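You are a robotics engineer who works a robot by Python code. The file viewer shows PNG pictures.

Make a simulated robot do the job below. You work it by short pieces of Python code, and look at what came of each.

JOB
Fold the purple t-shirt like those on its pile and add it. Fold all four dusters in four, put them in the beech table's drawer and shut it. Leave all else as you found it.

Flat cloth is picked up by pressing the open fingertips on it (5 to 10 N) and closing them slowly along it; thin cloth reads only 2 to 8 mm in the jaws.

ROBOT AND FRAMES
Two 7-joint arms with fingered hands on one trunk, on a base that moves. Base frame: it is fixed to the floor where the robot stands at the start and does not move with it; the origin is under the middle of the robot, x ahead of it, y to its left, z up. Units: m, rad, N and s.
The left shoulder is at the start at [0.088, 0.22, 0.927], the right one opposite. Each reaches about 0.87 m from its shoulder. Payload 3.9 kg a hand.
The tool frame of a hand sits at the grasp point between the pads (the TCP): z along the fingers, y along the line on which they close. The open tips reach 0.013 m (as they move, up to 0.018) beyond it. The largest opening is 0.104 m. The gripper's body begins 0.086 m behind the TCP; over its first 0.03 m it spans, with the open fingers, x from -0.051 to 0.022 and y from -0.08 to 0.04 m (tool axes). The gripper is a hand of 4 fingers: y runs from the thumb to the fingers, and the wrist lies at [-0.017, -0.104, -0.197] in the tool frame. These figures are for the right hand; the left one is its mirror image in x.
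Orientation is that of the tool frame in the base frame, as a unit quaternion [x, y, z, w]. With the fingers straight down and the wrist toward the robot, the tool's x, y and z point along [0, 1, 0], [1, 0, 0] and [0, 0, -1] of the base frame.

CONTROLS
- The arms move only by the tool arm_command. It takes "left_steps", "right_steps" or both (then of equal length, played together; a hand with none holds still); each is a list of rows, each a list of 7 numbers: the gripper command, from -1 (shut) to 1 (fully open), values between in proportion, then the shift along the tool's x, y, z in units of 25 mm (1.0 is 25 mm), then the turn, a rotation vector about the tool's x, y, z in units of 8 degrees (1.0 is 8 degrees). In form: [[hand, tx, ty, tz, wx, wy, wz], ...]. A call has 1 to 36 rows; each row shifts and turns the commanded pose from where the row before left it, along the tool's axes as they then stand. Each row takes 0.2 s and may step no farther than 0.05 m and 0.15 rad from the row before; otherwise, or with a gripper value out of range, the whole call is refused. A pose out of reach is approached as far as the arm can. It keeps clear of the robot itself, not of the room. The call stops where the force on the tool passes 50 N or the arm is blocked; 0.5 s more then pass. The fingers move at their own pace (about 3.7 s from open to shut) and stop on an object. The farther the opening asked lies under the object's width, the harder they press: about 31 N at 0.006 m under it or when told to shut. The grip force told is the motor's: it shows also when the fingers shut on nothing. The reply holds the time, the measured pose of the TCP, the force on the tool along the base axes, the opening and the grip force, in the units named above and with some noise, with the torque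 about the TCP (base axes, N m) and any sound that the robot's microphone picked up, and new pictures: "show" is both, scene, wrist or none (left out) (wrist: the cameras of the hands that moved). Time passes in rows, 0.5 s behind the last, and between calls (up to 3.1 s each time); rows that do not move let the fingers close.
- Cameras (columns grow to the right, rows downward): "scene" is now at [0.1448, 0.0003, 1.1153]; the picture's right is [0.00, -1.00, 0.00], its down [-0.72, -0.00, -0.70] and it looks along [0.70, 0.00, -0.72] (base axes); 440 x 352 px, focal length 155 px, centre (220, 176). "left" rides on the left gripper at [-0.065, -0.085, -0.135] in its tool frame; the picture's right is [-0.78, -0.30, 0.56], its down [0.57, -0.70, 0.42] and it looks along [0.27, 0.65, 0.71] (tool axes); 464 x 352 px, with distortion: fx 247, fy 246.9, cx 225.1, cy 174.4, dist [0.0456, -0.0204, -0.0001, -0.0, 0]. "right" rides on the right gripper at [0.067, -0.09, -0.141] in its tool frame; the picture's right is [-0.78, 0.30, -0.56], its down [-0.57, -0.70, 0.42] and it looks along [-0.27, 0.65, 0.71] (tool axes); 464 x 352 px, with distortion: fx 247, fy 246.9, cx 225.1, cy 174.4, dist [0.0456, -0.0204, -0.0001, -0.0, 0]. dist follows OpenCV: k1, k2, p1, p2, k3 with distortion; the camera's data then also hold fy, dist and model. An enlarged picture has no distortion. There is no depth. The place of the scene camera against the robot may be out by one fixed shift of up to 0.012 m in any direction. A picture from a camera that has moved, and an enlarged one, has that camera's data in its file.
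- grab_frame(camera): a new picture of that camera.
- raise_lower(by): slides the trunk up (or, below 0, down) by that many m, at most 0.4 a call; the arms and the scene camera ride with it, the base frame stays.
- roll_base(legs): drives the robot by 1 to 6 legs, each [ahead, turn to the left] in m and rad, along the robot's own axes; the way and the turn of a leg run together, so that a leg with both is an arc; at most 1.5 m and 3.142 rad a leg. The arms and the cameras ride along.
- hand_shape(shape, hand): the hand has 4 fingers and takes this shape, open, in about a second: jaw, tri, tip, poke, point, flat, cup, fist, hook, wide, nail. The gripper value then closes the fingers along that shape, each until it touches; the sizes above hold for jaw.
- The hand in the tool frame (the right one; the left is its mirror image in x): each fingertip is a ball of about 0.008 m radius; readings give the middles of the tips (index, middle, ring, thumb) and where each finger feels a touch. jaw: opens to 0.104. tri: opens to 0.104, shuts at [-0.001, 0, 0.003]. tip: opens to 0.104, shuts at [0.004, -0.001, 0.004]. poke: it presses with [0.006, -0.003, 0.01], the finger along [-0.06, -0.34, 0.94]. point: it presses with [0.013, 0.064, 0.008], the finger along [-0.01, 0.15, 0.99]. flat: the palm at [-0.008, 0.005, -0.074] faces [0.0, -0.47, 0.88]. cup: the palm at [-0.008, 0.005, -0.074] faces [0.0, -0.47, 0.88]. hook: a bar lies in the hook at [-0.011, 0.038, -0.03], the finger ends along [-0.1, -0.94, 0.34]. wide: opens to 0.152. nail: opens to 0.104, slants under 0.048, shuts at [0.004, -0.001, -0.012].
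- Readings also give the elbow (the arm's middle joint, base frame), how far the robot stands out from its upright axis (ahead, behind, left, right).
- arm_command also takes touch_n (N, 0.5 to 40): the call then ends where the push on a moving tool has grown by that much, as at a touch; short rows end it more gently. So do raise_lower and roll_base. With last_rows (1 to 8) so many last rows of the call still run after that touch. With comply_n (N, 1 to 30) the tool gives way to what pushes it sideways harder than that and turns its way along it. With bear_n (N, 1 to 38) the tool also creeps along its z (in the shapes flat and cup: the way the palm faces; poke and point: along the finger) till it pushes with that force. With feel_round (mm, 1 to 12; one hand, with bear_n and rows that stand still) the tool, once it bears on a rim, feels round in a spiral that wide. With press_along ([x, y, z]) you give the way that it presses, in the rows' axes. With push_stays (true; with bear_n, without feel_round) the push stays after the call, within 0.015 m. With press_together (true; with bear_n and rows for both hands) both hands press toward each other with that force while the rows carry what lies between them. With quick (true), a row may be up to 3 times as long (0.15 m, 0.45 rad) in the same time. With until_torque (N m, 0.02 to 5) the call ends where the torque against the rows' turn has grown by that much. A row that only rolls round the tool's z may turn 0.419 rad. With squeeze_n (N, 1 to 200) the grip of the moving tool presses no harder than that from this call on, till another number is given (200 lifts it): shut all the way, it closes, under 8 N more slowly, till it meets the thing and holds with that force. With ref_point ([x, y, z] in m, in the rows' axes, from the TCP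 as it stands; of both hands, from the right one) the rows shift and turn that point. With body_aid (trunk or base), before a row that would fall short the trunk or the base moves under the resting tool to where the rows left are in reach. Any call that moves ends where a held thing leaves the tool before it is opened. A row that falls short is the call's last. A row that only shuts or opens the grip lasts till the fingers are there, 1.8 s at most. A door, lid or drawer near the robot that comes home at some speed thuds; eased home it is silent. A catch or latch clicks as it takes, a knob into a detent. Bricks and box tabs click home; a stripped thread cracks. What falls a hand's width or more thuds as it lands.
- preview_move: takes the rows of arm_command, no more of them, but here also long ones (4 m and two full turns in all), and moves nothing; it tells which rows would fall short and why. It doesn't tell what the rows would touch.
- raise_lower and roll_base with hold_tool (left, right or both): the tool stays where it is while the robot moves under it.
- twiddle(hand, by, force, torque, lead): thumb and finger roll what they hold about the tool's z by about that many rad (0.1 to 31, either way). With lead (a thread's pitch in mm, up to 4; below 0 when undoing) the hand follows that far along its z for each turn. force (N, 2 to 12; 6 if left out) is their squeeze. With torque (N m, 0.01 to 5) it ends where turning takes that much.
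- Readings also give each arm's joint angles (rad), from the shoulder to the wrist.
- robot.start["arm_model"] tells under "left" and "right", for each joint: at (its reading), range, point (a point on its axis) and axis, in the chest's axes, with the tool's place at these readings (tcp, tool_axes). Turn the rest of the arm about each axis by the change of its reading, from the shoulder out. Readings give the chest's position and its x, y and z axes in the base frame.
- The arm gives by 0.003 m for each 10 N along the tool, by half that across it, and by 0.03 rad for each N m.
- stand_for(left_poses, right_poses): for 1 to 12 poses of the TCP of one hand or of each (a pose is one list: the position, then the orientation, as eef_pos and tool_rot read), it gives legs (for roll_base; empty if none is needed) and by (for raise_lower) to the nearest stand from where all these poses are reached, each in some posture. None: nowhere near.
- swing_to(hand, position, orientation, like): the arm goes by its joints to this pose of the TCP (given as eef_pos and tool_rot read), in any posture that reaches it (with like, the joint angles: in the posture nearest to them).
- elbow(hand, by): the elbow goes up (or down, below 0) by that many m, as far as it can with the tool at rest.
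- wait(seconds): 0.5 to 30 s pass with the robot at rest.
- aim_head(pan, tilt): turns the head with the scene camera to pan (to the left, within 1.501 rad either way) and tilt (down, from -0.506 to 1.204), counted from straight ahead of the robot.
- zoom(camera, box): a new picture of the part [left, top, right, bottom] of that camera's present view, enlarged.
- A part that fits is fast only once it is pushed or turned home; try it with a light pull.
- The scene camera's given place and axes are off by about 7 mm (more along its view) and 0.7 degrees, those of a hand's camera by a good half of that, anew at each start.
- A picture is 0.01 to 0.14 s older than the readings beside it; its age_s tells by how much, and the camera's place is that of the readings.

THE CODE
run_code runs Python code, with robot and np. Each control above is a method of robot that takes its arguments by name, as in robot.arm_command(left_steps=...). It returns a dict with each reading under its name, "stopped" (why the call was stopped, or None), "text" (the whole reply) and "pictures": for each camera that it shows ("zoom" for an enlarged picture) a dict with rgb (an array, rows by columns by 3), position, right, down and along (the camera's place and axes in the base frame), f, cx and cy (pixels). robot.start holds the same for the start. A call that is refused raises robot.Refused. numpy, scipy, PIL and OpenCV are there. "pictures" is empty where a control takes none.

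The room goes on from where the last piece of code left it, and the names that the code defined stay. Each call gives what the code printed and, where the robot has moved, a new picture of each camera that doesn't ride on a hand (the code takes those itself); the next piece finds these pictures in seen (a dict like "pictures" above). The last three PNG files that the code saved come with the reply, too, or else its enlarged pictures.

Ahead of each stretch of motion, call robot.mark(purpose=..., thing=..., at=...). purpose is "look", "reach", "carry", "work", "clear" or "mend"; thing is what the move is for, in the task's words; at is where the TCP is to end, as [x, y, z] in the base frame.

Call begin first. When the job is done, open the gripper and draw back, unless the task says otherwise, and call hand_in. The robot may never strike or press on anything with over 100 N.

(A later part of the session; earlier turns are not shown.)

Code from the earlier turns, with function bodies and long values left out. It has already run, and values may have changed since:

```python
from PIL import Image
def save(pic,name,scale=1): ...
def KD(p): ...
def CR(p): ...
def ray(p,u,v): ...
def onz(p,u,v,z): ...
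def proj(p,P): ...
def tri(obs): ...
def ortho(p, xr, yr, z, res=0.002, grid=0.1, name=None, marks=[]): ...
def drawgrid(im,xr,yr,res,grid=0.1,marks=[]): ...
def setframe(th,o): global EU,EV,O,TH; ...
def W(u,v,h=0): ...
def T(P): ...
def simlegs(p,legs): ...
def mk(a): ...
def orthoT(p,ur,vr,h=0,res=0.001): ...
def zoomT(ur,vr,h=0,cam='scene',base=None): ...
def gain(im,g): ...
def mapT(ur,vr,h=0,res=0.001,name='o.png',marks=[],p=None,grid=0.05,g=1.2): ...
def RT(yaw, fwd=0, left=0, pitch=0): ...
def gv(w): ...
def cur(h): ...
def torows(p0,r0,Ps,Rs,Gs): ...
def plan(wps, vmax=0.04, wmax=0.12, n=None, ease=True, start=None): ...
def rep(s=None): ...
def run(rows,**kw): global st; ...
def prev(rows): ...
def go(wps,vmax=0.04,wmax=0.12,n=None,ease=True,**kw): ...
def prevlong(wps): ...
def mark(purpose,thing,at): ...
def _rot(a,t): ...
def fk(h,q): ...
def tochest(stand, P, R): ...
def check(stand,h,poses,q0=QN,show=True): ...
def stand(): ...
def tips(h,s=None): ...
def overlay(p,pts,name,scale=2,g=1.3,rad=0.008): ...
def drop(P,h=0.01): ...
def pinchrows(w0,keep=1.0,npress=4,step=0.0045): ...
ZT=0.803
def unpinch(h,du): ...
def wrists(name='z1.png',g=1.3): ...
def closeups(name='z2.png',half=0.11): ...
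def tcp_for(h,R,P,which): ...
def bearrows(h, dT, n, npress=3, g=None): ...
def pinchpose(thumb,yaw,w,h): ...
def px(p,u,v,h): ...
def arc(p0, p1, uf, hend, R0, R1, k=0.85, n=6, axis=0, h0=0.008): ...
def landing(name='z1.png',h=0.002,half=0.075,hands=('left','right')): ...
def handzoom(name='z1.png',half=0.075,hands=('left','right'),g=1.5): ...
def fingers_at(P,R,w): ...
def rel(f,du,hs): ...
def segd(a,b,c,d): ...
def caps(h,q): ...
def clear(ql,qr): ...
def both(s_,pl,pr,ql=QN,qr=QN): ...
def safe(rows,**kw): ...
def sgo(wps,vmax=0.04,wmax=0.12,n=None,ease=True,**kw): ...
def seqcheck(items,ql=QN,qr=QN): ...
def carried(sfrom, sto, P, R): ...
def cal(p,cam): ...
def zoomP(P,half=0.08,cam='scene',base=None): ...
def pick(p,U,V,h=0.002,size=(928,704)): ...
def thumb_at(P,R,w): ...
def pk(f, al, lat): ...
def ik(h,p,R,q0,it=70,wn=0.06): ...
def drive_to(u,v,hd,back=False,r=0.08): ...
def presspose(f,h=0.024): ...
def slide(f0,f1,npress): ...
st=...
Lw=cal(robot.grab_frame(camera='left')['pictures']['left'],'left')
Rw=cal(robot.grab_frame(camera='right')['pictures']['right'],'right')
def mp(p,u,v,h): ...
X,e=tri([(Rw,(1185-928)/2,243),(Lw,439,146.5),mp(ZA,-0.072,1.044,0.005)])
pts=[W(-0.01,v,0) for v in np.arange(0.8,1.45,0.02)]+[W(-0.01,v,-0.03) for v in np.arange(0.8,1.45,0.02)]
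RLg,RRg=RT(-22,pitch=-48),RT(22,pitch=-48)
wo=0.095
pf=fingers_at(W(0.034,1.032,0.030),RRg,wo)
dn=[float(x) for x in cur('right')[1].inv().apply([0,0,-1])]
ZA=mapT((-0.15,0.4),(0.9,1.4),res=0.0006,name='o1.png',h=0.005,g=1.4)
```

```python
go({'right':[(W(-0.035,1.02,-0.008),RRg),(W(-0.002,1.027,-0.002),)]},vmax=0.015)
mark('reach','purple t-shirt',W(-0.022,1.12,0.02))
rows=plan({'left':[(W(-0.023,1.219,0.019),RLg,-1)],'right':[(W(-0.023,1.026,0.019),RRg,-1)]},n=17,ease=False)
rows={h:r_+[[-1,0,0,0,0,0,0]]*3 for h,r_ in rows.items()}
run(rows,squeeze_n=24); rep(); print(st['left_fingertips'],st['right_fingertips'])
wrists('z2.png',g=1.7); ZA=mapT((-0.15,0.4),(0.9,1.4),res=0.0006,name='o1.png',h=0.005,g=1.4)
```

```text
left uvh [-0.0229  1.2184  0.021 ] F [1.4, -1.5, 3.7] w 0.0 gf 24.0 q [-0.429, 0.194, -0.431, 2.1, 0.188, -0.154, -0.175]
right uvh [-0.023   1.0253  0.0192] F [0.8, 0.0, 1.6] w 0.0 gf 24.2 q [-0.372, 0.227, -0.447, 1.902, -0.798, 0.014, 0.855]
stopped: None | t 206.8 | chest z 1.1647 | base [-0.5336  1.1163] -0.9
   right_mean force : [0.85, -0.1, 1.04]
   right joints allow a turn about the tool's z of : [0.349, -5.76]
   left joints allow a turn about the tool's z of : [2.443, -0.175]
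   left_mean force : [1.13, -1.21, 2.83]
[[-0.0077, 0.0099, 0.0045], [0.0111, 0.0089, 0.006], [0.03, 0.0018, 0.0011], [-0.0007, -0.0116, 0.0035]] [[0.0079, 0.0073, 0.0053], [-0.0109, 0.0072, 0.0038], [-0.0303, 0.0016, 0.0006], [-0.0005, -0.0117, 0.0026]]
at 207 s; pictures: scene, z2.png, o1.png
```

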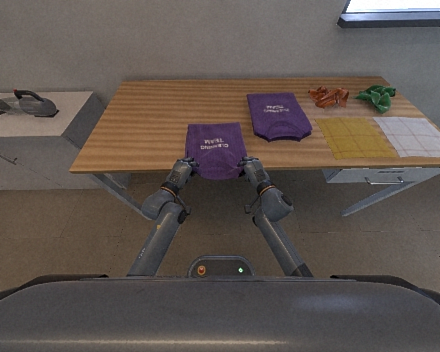

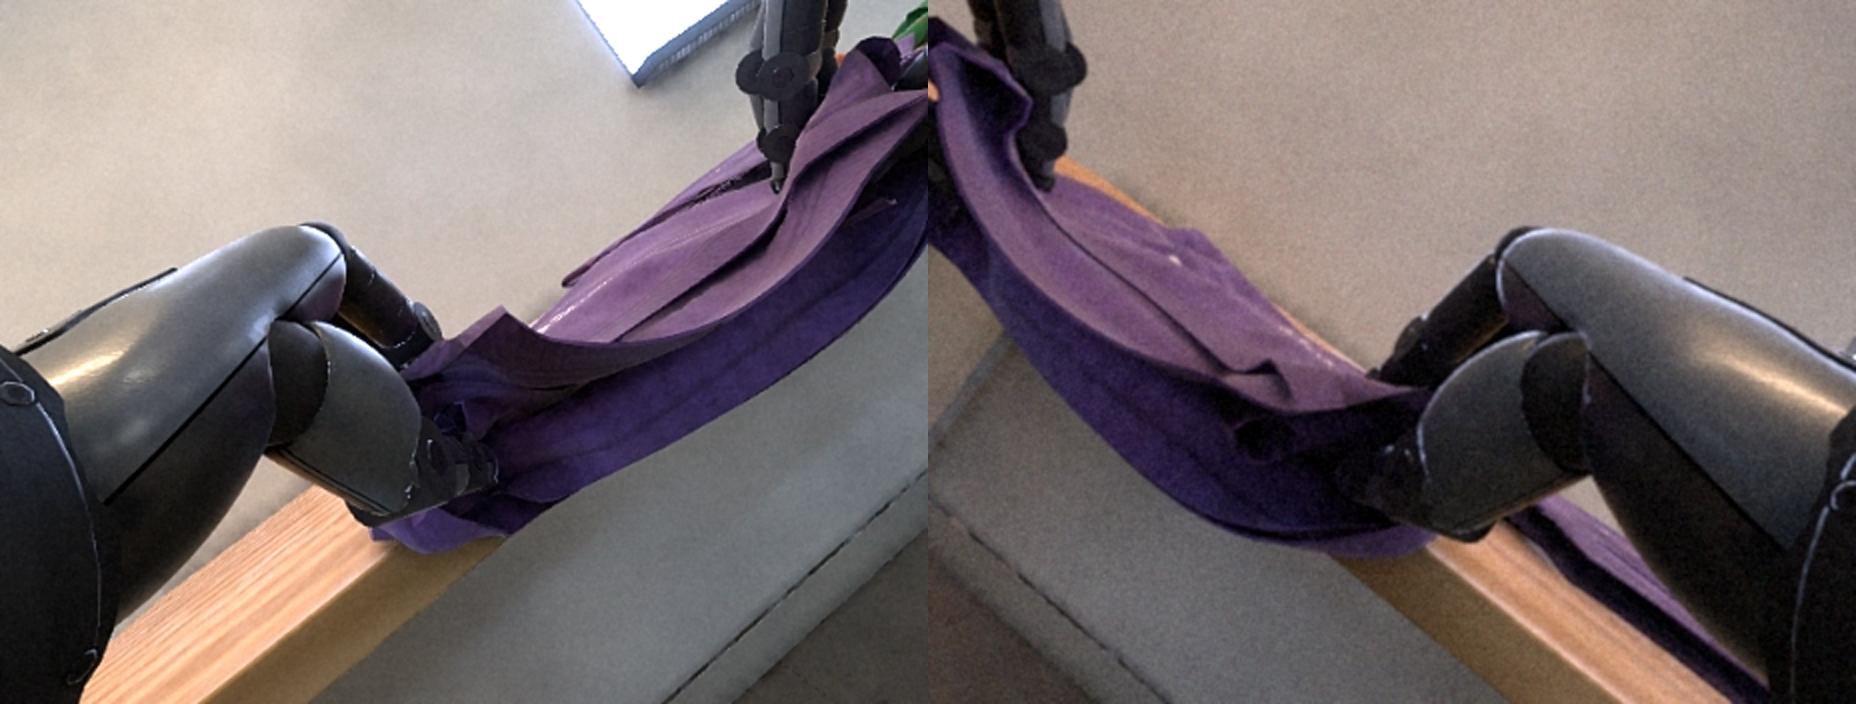

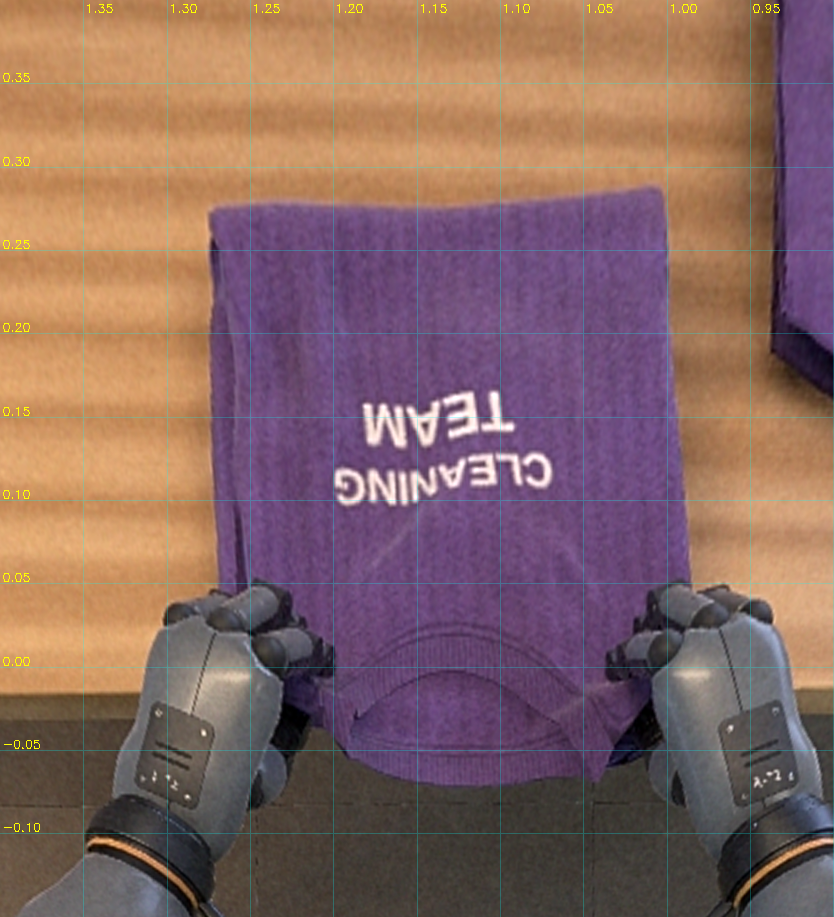

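```python
def pair(u,vc,h,pt,rot=0,sep=0.193,yw=22):
    a=np.radians(rot); n=np.array([-np.sin(a),np.cos(a)])*sep/2
    return (W(u+n[0],vc+n[1],h),RT(-yw+rot,pitch=pt)),(W(u-n[0],vc-n[1],h),RT(yw+rot,pitch=pt))
def pairs(lst,**kw):
    ps=[pair(*x,**kw) for x in lst]; return {'left':[p[0] for p in ps],'right':[p[1] for p in ps]}
mark('carry','purple t-shirt',W(0.12,1.12,0.41))
ok=sgo(pairs([(-0.02,1.122,0.06,-46),(0.03,1.122,0.19,-40),(0.10,1.122,0.31,-33),(0.12,1.122,0.41,-30)]),vmax=0.028); rep()
S=robot.grab_frame(camera='scene')['pictures']['scene']
overlay(zoomP(W(0.12,1.12,0.25),0.25,base=S),[],'z1.png',g=1.5); wrists('z2.png',g=1.6)
```

```text
left uvh [0.1212 1.2182 0.4076] F [0.0, -0.8, 0.1] w 0.0 gf 24.4 q [0.895, 0.349, -0.126, 1.97, 0.442, -1.545, 0.288]
right uvh [0.1222 1.0242 0.4087] F [0.2, -0.3, -0.6] w 0.0 gf 23.3 q [1.045, 0.92, -0.534, 1.998, 0.785, -1.19, 0.723]
stopped: None | t 211.2 | chest z 1.1642 | base [-0.5337  1.1163] -0.9
   left joints allow a turn about the tool's z of : [3.491, -1.571]
   right joints allow a turn about the tool's z of : [2.269, -3.491]
at 212 s; pictures: scene, z1.png, z2.png
```

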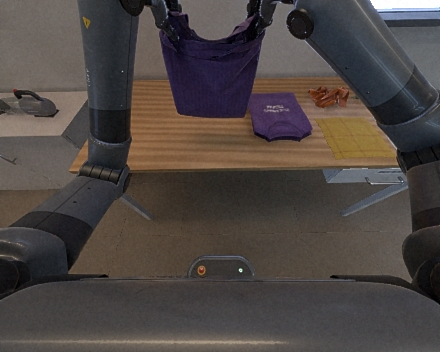

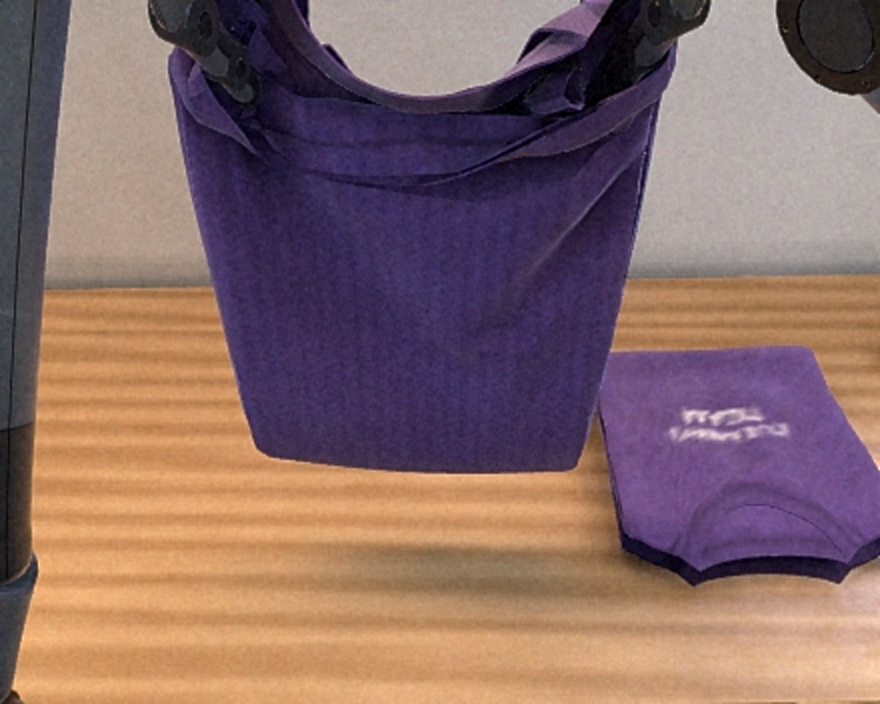

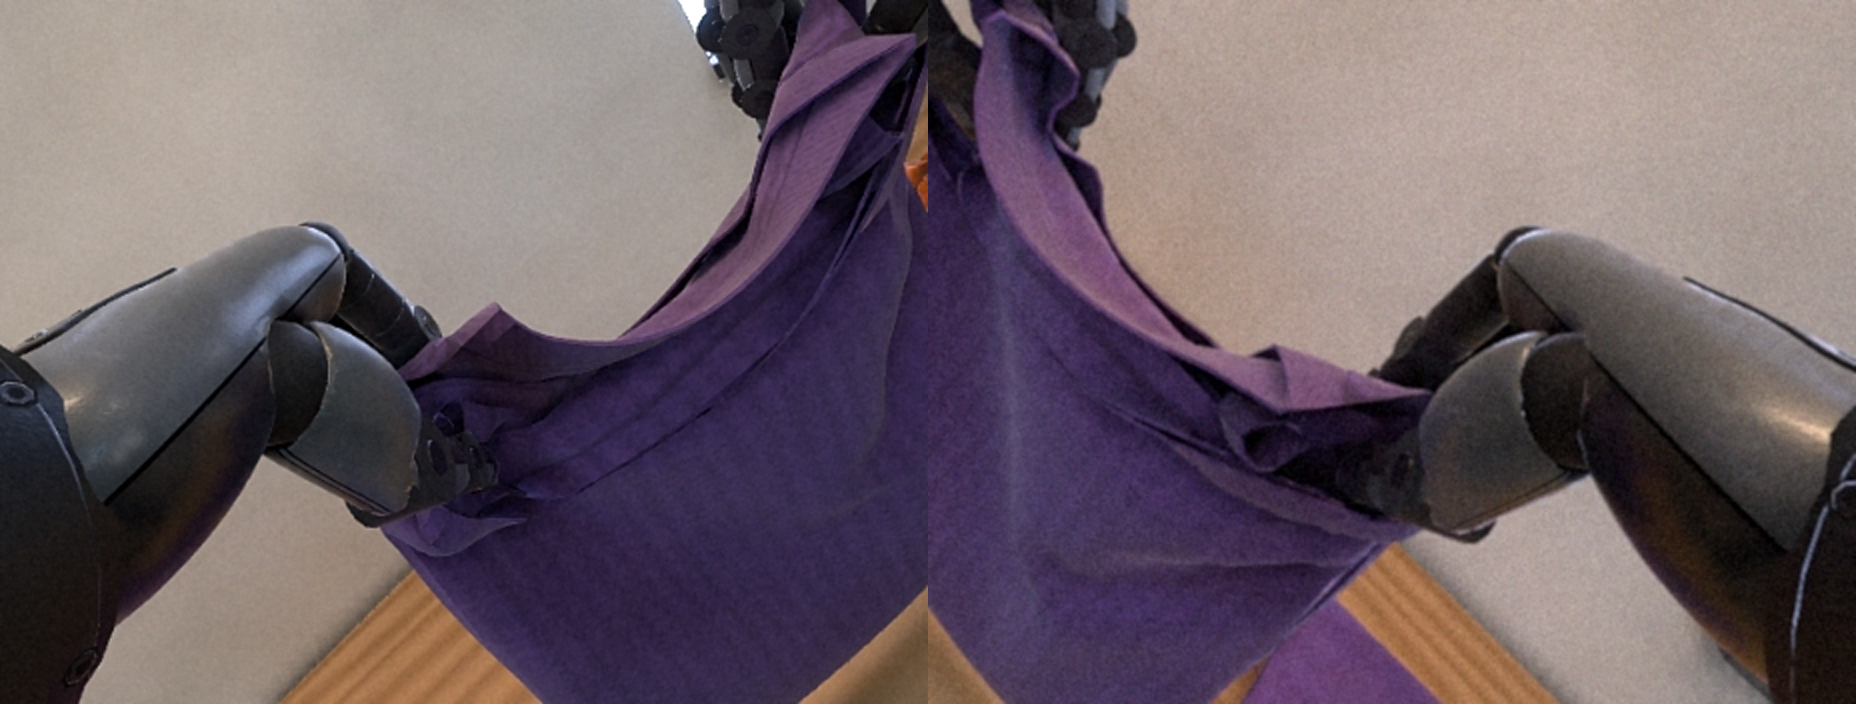

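```python
sgo(pairs([(0.12,1.122,0.42,-30)],sep=0.205),n=3)
legs=drive_to(-0.35,0.82,0,r=0.09)
mark('carry','purple t-shirt',W(0.30,0.81,0.42))
st=robot.roll_base(legs=legs); rep()
S=robot.grab_frame(camera='scene')['pictures']['scene']; save(S,'s.png',2)
Zp=mapT((0.05,0.6),(0.58,1.05),h=0.04,res=0.0007,name='o2.png')
```

```text
[[ 0.09  -1.296]
 [ 0.2    0.   ]
 [ 0.09   1.312]] [array([-0.4676,  1.0647]), array([-0.4163,  0.871 ]), array([-0.35,  0.82])]
left uvh [0.3059 0.9327 0.4198] F [-0.1, -1.5, -0.3] w 0.0 gf 24.0 q [0.922, 0.36, -0.105, 1.963, 0.464, -1.566, 0.283]
right uvh [0.3065 0.7284 0.4193] F [0.2, 0.4, -0.8] w 0.0 gf 24.5 q [1.056, 0.932, -0.515, 1.998, 0.815, -1.196, 0.7]
stopped: None | t 222.2 | chest z 1.1641 | base [-0.3427  0.8239] -0.8
at 223 s; pictures: scene, s.png, o2.png
```

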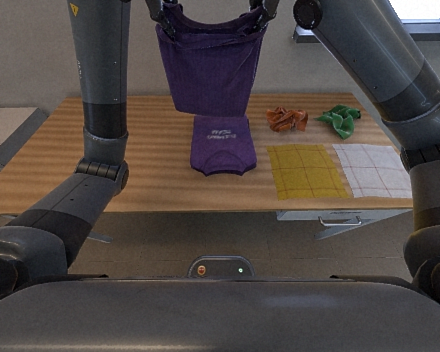

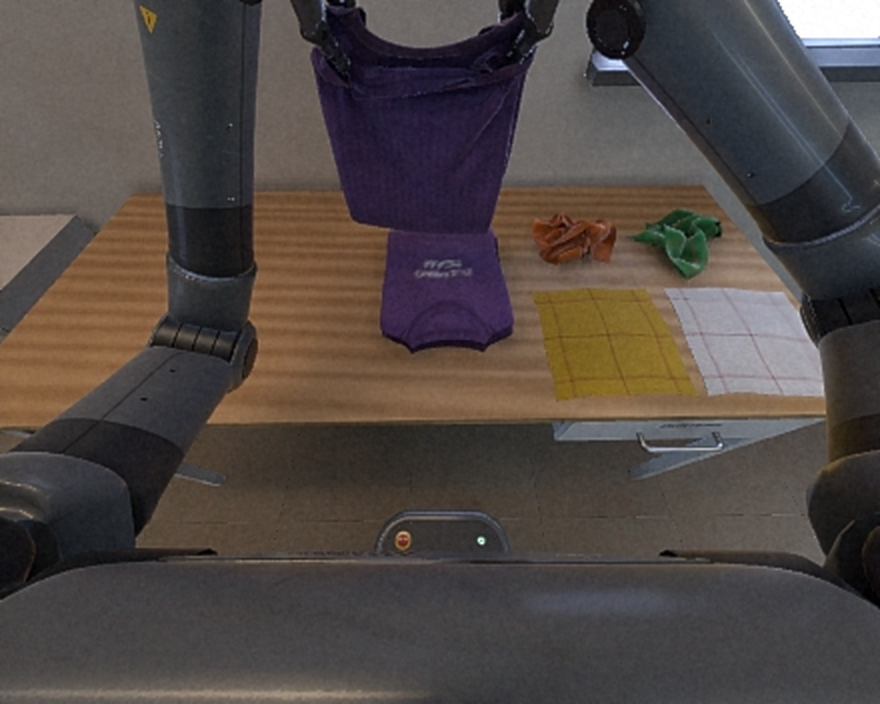

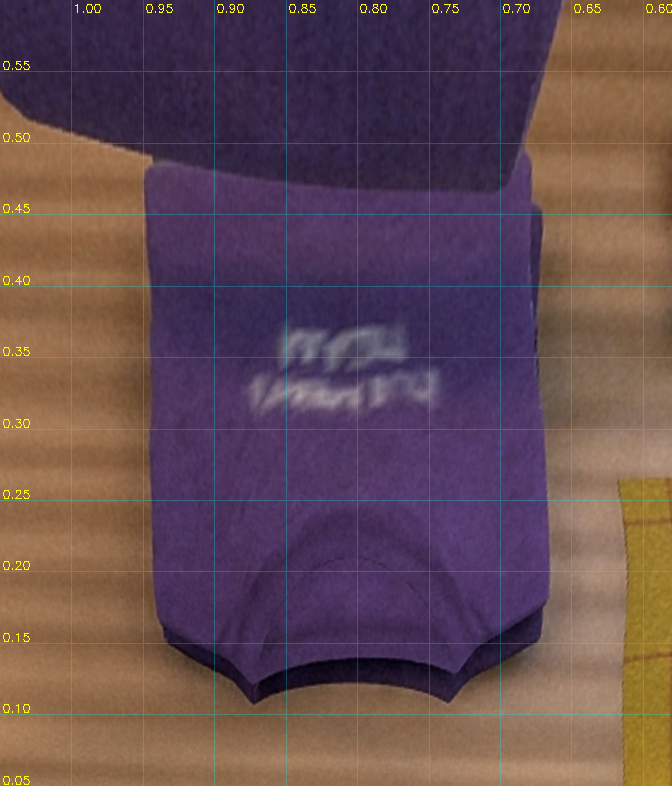

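```python
def onu(p,U,V,u):
    o,d=ray(p,U,V); to=T(o); td=np.array([d[:2]@EU,d[:2]@EV,d[2]]); return to+td*(u-to[0])/td[0]
for u_ in (0.30,0.32): print(onu(S,352/2,222/2,u_),onu(S,420/2,231/2,u_),onu(S,488/2,233/2,u_))
path=[(0.42,0.80,0.405,-33,0),(0.495,0.80,0.375,-35,0),(0.485,0.80,0.335,-35,0)]
path2=[(0.44,0.80,0.305,-37,0),(0.355,0.80,0.255,-40,0),(0.27,0.80,0.17,-44,0),(0.222,0.80,0.11,-47,0),(0.203,0.80,0.072,-50,0)]
print(prev(plan(pairs(path+path2,sep=0.205),vmax=0.03)))
wrists('z2.png',g=1.6)
```

```text
[0.3    0.9799 0.1923] [0.3    0.8555 0.1721] [0.3    0.7253 0.1666]
[0.32   0.986  0.1786] [0.32   0.8568 0.1576] [0.32   0.7214 0.1519]
every row is in reach
left fingertips at the last pose, as now bent (base frame): [[0.801, 0.545, 0.879], [0.809, 0.561, 0.878], [0.808, 0.582, 0.873], [0.791, 0.559, 0.863]]
right fingertips at the last pose, as now bent (base frame): [[0.784, 0.361, 0.877], [0.789, 0.344, 0.878], [0.788, 0.324, 0.876], [0.773, 0.349, 0.864]]
at 223 s; pictures: scene, z2.png
```

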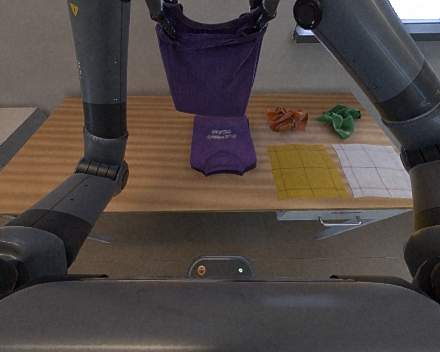

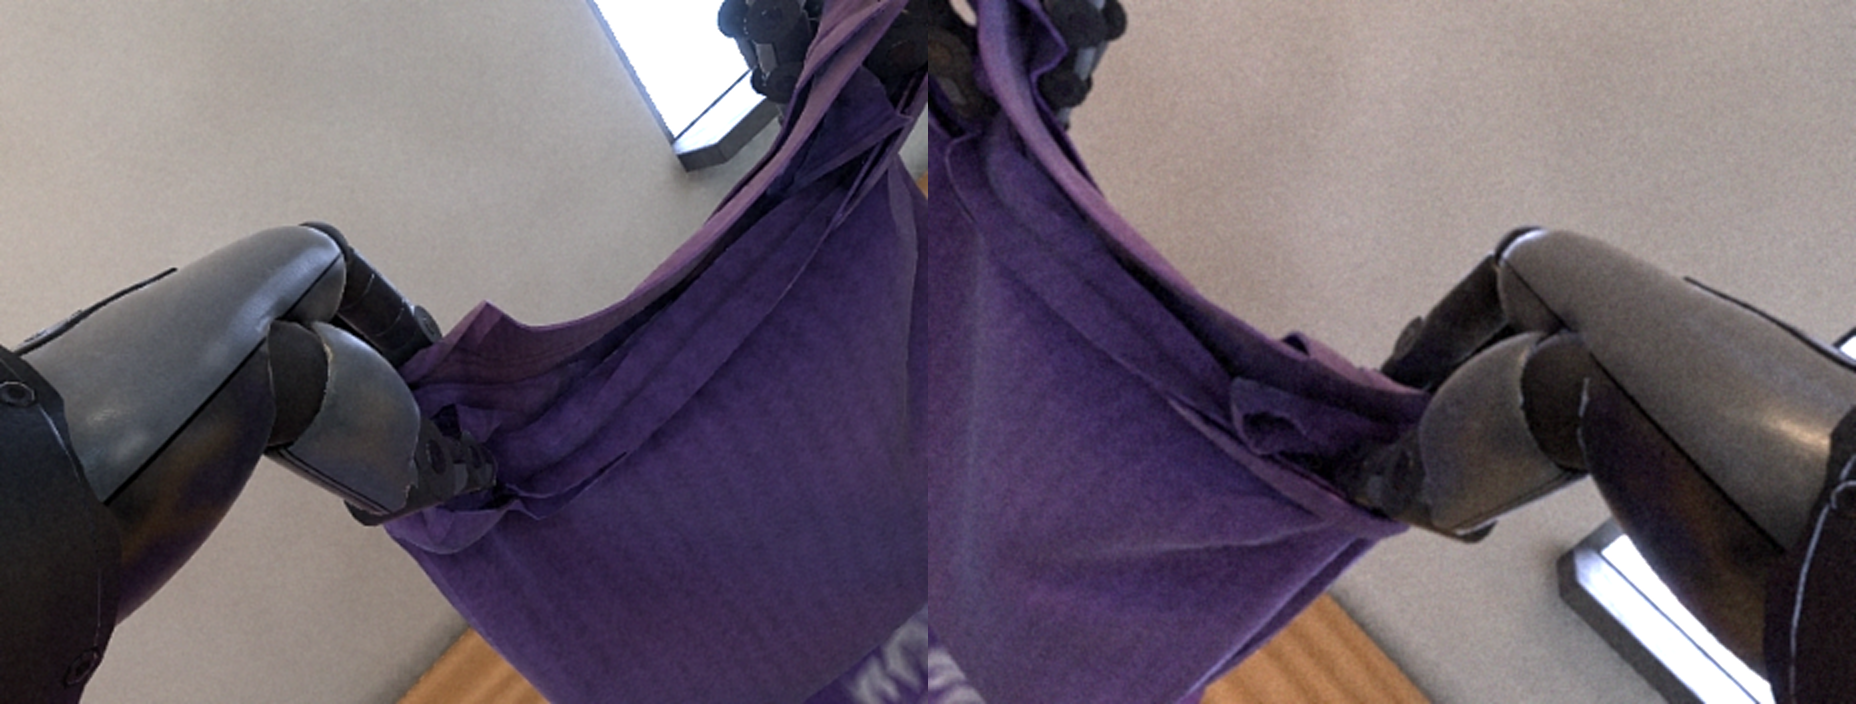

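```python
def pair2(u,vc,h,pt,dh=0,du=0):
    (pl_,rl),(pr_,rr)=pair(u,vc,h,pt,sep=0.205)
    return (pl_+np.r_[EU*du/2,-dh/2],rl),(pr_+np.r_[-EU*du/2,dh/2],rr)
def pairs2(lst):
    ps=[pair2(*x) for x in lst]; return {'left':[p[0] for p in ps],'right':[p[1] for p in ps]}
mark('carry','purple t-shirt',W(0.203,0.80,0.072))
ok=sgo(pairs2([(0.42,0.805,0.40,-32,0.008),(0.478,0.797,0.36,-34,0.014),(0.478,0.797,0.325,-34,0.014)]),vmax=0.018); rep()
S=robot.grab_frame(camera='scene')['pictures']['scene']
Zh=zoomP(W(0.45,0.81,0.12),0.28,base=S); overlay(Zh,[],'z1.png',g=1.7); wrists('z2.png',g=1.6)
```

```text
left uvh [0.4781 0.8999 0.3185] F [0.0, -1.6, 0.2] w 0.0 gf 24.2 q [1.025, 0.271, -0.218, 1.272, 0.421, -0.93, 0.133]
right uvh [0.4779 0.6942 0.3338] F [0.6, 1.1, -0.8] w 0.0 gf 23.5 q [1.124, 0.688, -0.634, 1.319, 0.796, -0.745, 0.361]
stopped: None | t 226.7 | chest z 1.1641 | base [-0.3427  0.8239] -0.8
   left joints allow a turn about the tool's z of : [1.047, -1.745]
   right joints allow a turn about the tool's z of : [1.92, -0.873]
at 228 s; pictures: scene, z1.png, z2.png
```

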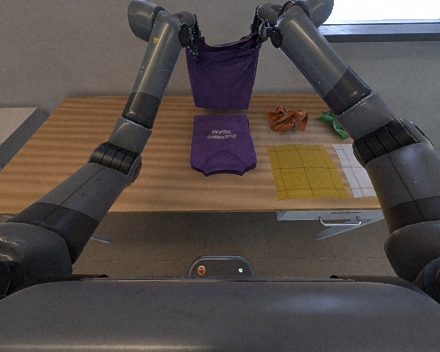

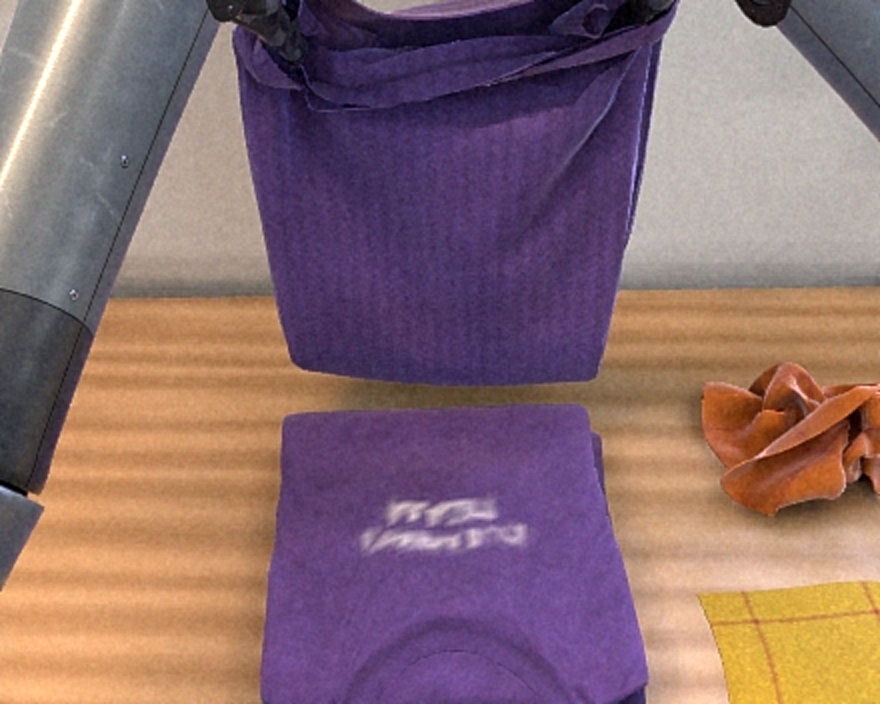

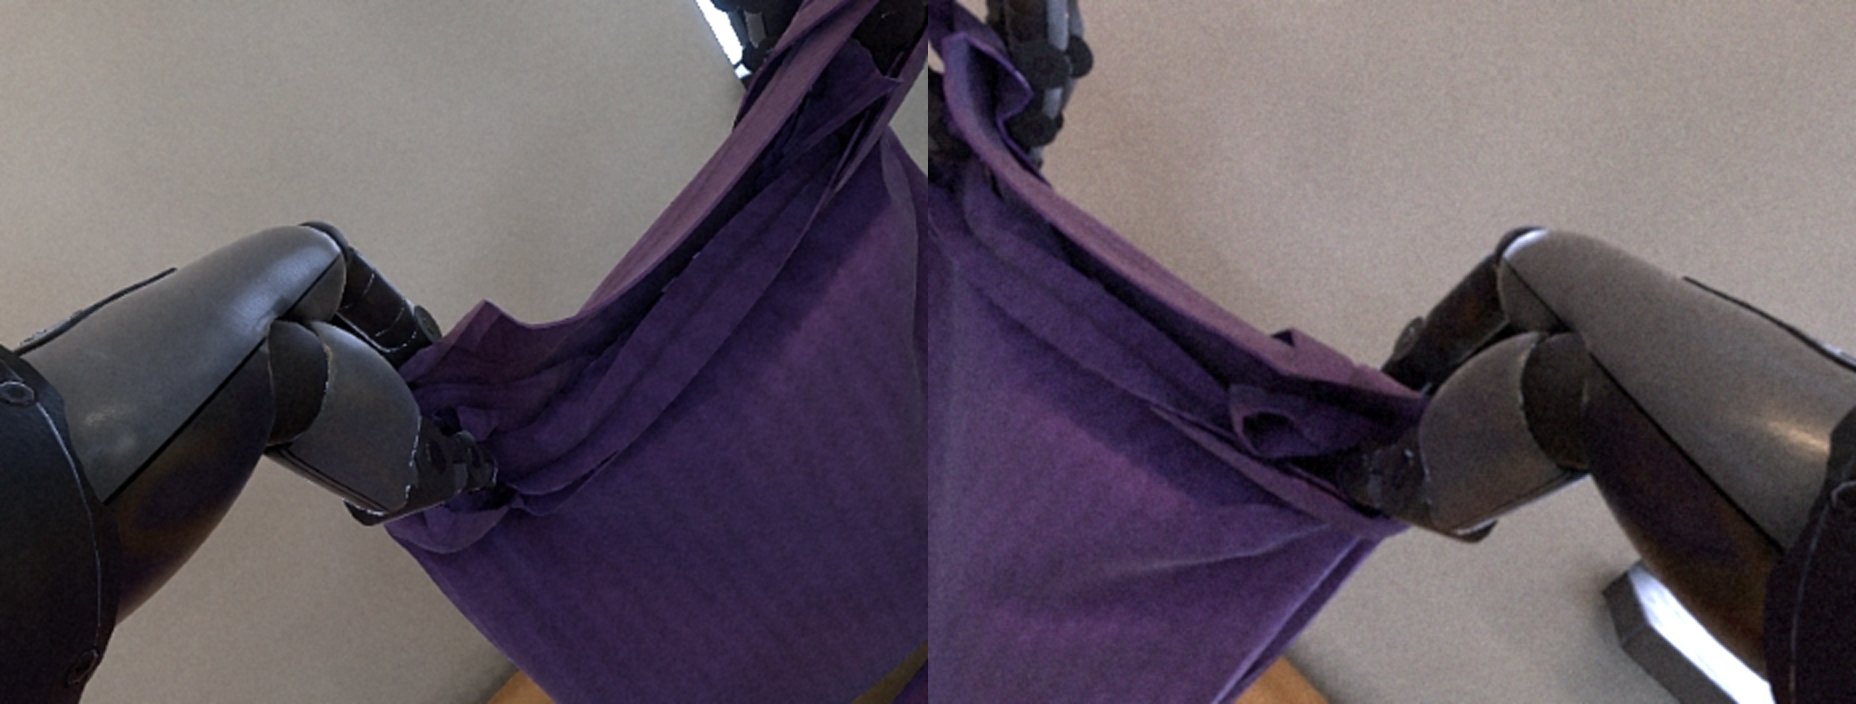

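```python
for du in (0.0,0.015,0.03,0.045):
    a=onu(S if False else robot.grab_frame(camera='scene')['pictures']['scene'],420/2,231/2,0.306+du); b=onu(Zh,450/2,386/2,0.478+du)
    print(du,'drop before %.3f now %.3f'%(0.42-a[2],0.326-b[2]),b,onu(Zh,293/2,366/2,0.478+du),onu(Zh,597/2,379/2,0.478+du))
print(T(onz(Zh,284/2,416/2,ZT+0.04)),T(onz(Zh,585/2,405/2,ZT+0.04)))
```

```text
0.0 drop before 0.252 now 0.254 [0.478  0.8018 0.072 ] [0.478  0.9339 0.0917] [0.478  0.6762 0.0777]
0.015 drop before 0.263 now 0.264 [0.493  0.8013 0.0617] [0.493  0.9363 0.0819] [0.493  0.673  0.0675]
0.03 drop before 0.274 now 0.275 [0.508  0.8008 0.0515] [0.508  0.9387 0.0721] [0.508  0.6698 0.0574]
0.045 drop before 0.285 now 0.285 [0.523  0.8004 0.0413] [0.523  0.9411 0.0623] [0.523  0.6666 0.0473]
[0.4829 0.9491 0.04  ] [0.4955 0.6793 0.04  ]
at 228 s; pictures: none, as the robot has not moved
```

```python
ok=sgo(pairs2([(0.458,0.804,0.313,-35,0.014,0.0),(0.42,0.804,0.295,-37,0.013,0.003),(0.345,0.804,0.25,-40,0.01,0.006),(0.27,0.803,0.175,-44,0.006,0.008),(0.224,0.802,0.112,-47,0.003,0.008),(0.206,0.802,0.08,-50,0,0.008)]),vmax=0.018); rep()
Zp=mapT((0.05,0.6),(0.58,1.05),h=0.055,res=0.0007,name='o2.png',g=1.5); save(Zp,'z1.png',2); wrists('z2.png',g=1.6)
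```

```text
left uvh [0.2093 0.9047 0.0801] F [0.6, -1.1, 0.8] w 0.0 gf 23.4 q [-0.248, 0.176, -0.447, 2.072, -0.098, -0.265, 0.161]
right uvh [0.2031 0.6986 0.0783] F [0.3, -0.3, -0.1] w 0.0 gf 24.1 q [-0.23, 0.407, -0.435, 2.035, -0.358, -0.159, 0.62]
stopped: None | t 232.8 | chest z 1.1641 | base [-0.3427  0.8239] -0.8
   left joints allow a turn about the tool's z of : [4.014, -0.175]
   right joints allow a turn about the tool's z of : [0.349, -5.585]
at 233 s; pictures: scene, o2.png, z1.png, z2.png
```

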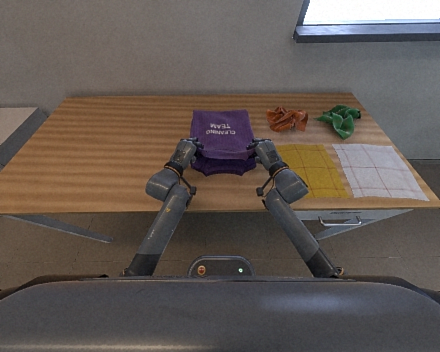

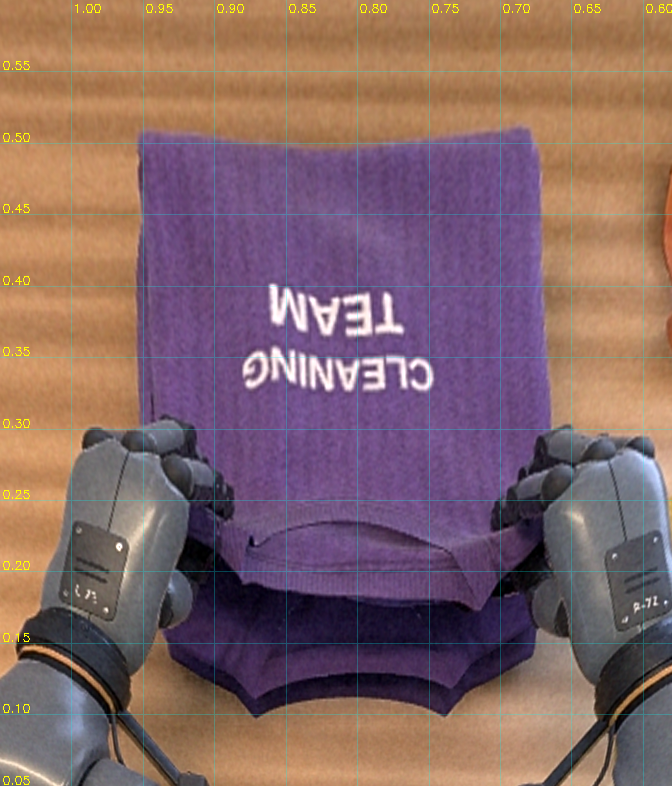

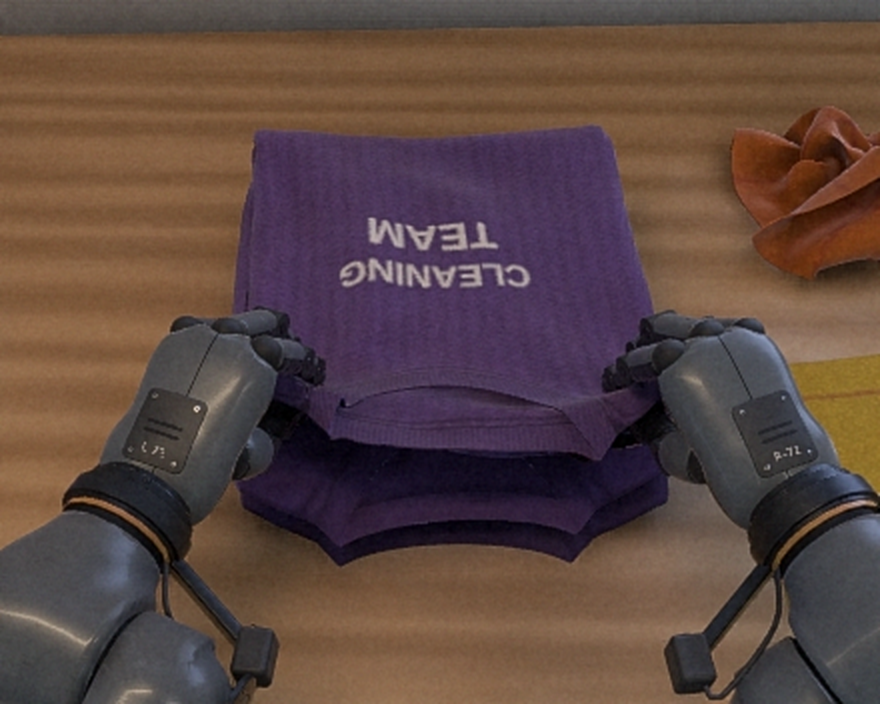

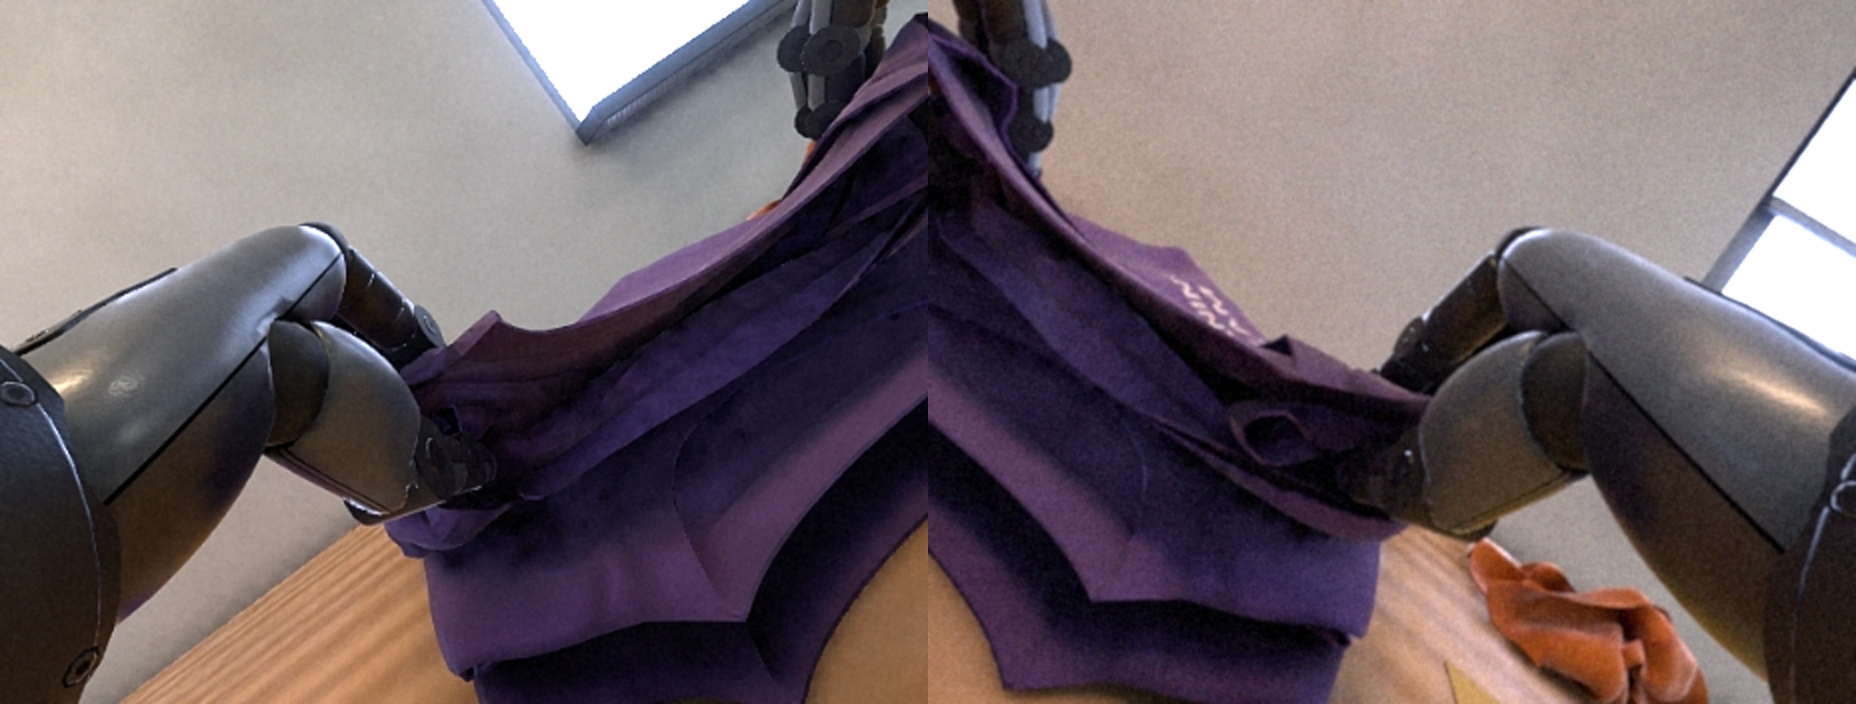

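```python
sgo(pairs2([(0.194,0.803,0.072,-52,0,0.008)]),n=3)
mark('clear','purple t-shirt',W(0.09,0.80,0.09))
w_={}
for h,s in (('left',1),('right',-1)):
    p,R=cur(h); up=R.apply([0,0.013,0])
    w_[h]=[(p+up,R,gv(0.03)),(p+up+np.r_[-0.05*EU+0.012*s*EV,0.0],R,gv(0.034)),(p+up+np.r_[-0.10*EU+0.04*s*EV,0.01],R,gv(0.034))]
sgo(w_,vmax=0.016); rep()
Zp=mapT((0.05,0.6),(0.58,1.05),h=0.055,res=0.0007,name='o2.png',g=1.5); overlay(Zp,[],'z1.png',g=1.5); wrists('z2.png',g=1.6)
```

```text
left uvh [0.1054 0.9428 0.0912] F [-0.2, -0.8, 0.6] w 0.0336 gf 0.0 q [-0.625, 0.328, -0.463, 2.342, -0.124, -0.089, 0.161]
right uvh [0.0978 0.664  0.0916] F [-0.1, -0.4, 0.0] w 0.0346 gf 0.0 q [-0.635, 0.471, -0.356, 2.288, -0.387, 0.037, 0.593]
stopped: None | t 238.8 | chest z 1.1641 | base [-0.3428  0.8239] -0.8
   left joints allow a turn about the tool's z of : [5.76, -0.349]
   right joints allow a turn about the tool's z of : [0.524, -5.411]
at 239 s; pictures: scene, o2.png, z1.png, z2.png
```

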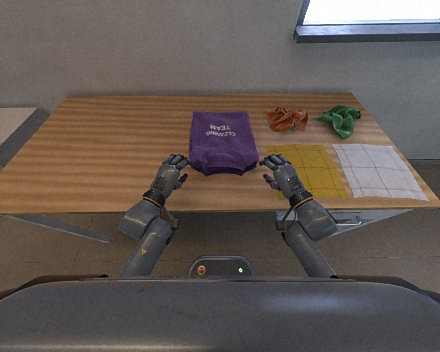

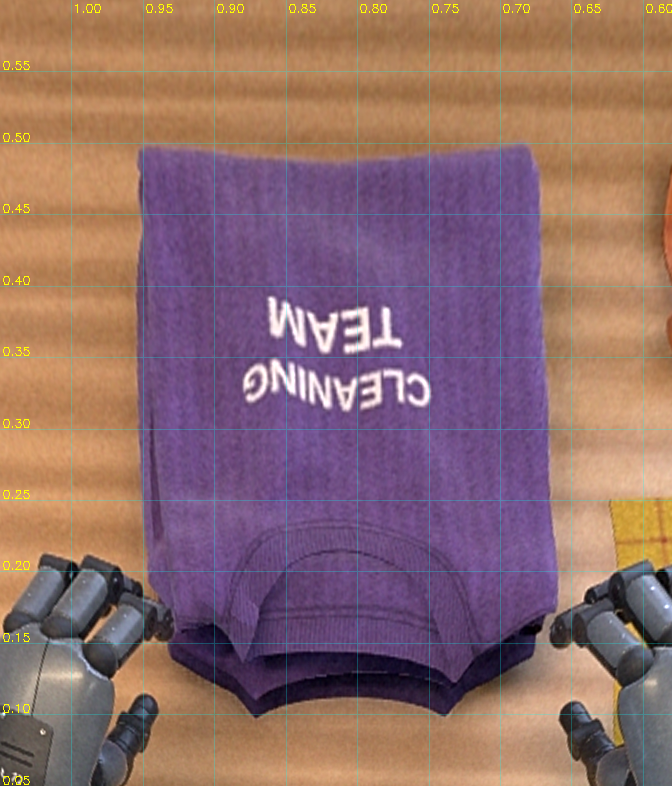

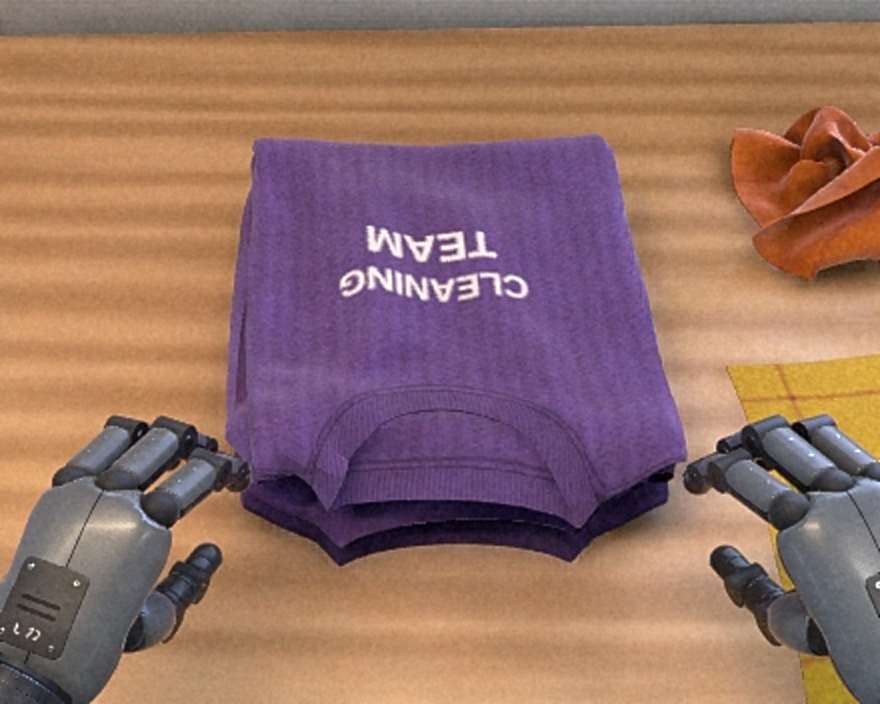

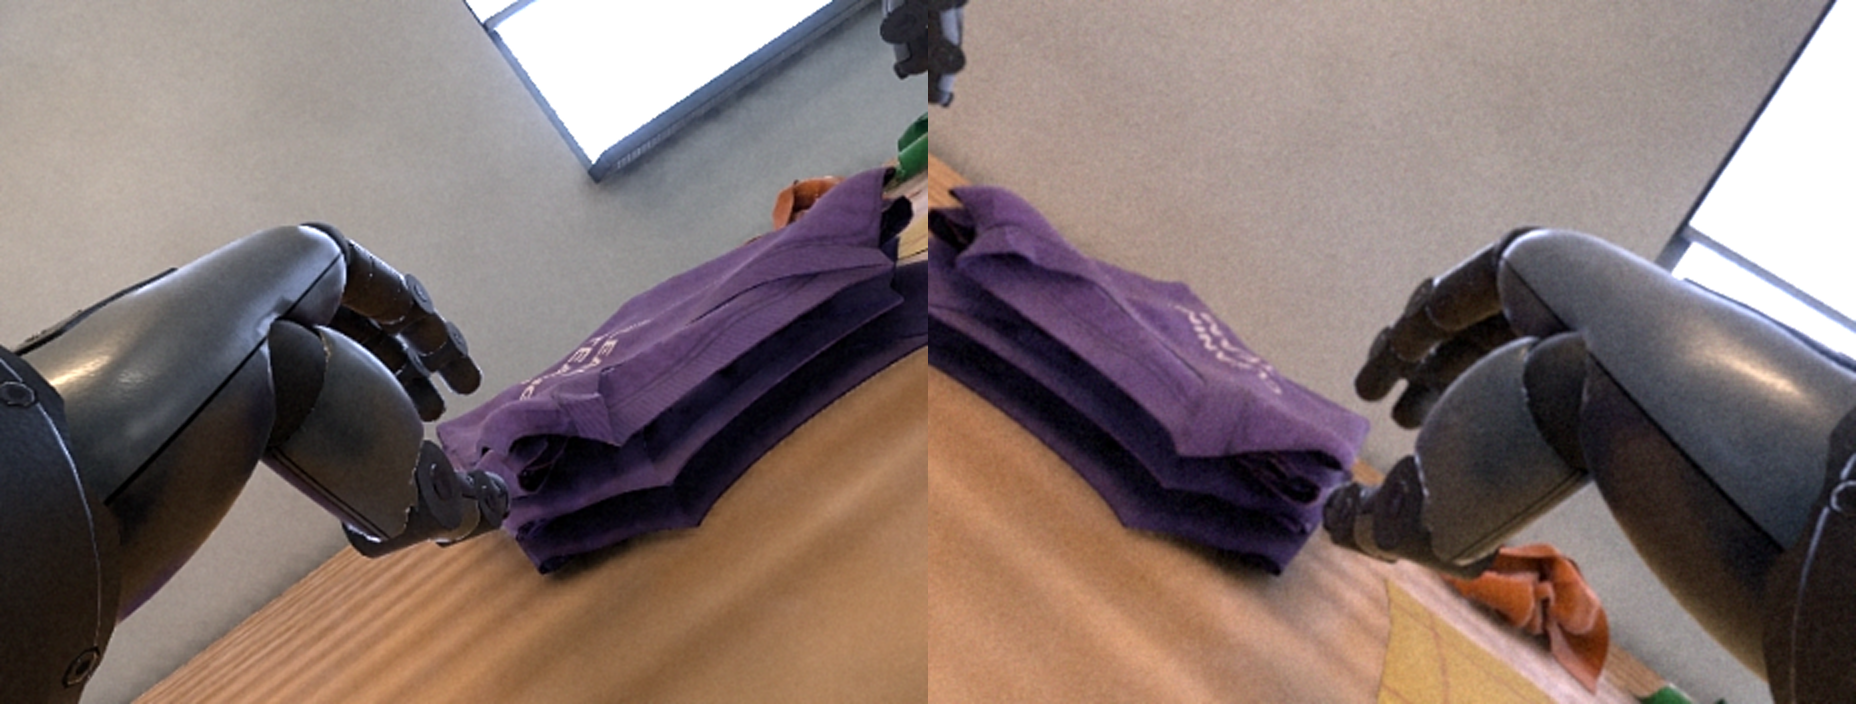

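```python
mark('reach','dusters',W(0.2,0.33,0.2))
ok=sgo({'left':[(W(0.15,1.02,0.14),RT(-25,pitch=-25)),(W(0.17,1.10,0.14),RT(-25,pitch=-5),gv(0.03))],'right':[(W(0.14,0.6,0.14),RT(25,pitch=-25)),(W(0.17,0.55,0.14),RT(25,pitch=-5),gv(0.03))]},vmax=0.04)
if ok:
    st=robot.raise_lower(by=0.07)
    legs=drive_to(-0.38,0.33,0,r=0.07)
    st=robot.roll_base(legs=legs)
rep()
ZD=mapT((-0.08,0.72),(-0.08,0.72),h=0.001,res=0.0008,name='o1.png',g=1.2); overlay(ZD,[],'z1.png',g=1.2)
```

```text
[[ 0.07  -1.828]
 [ 0.412  0.   ]
 [ 0.07   1.842]] [array([-0.3064,  0.7753]), array([-0.4166,  0.3782]), array([-0.38,  0.33])]
left uvh [0.1222 0.6201 0.2101] F [-0.3, 0.0, 0.2] w 0.0314 gf 0.1 q [-0.021, 1.222, -0.04, 2.306, 1.061, -1.054, 0.311]
right uvh [0.128  0.0708 0.2098] F [-0.1, -0.1, 0.0] w 0.0294 gf 0.0 q [0.253, 1.735, -0.483, 2.328, 1.138, -0.611, 0.576]
stopped: None | t 253.9 | chest z 1.2332 | base [-0.3894  0.3387] 0.5
at 254 s; pictures: scene, o1.png, z1.png
```

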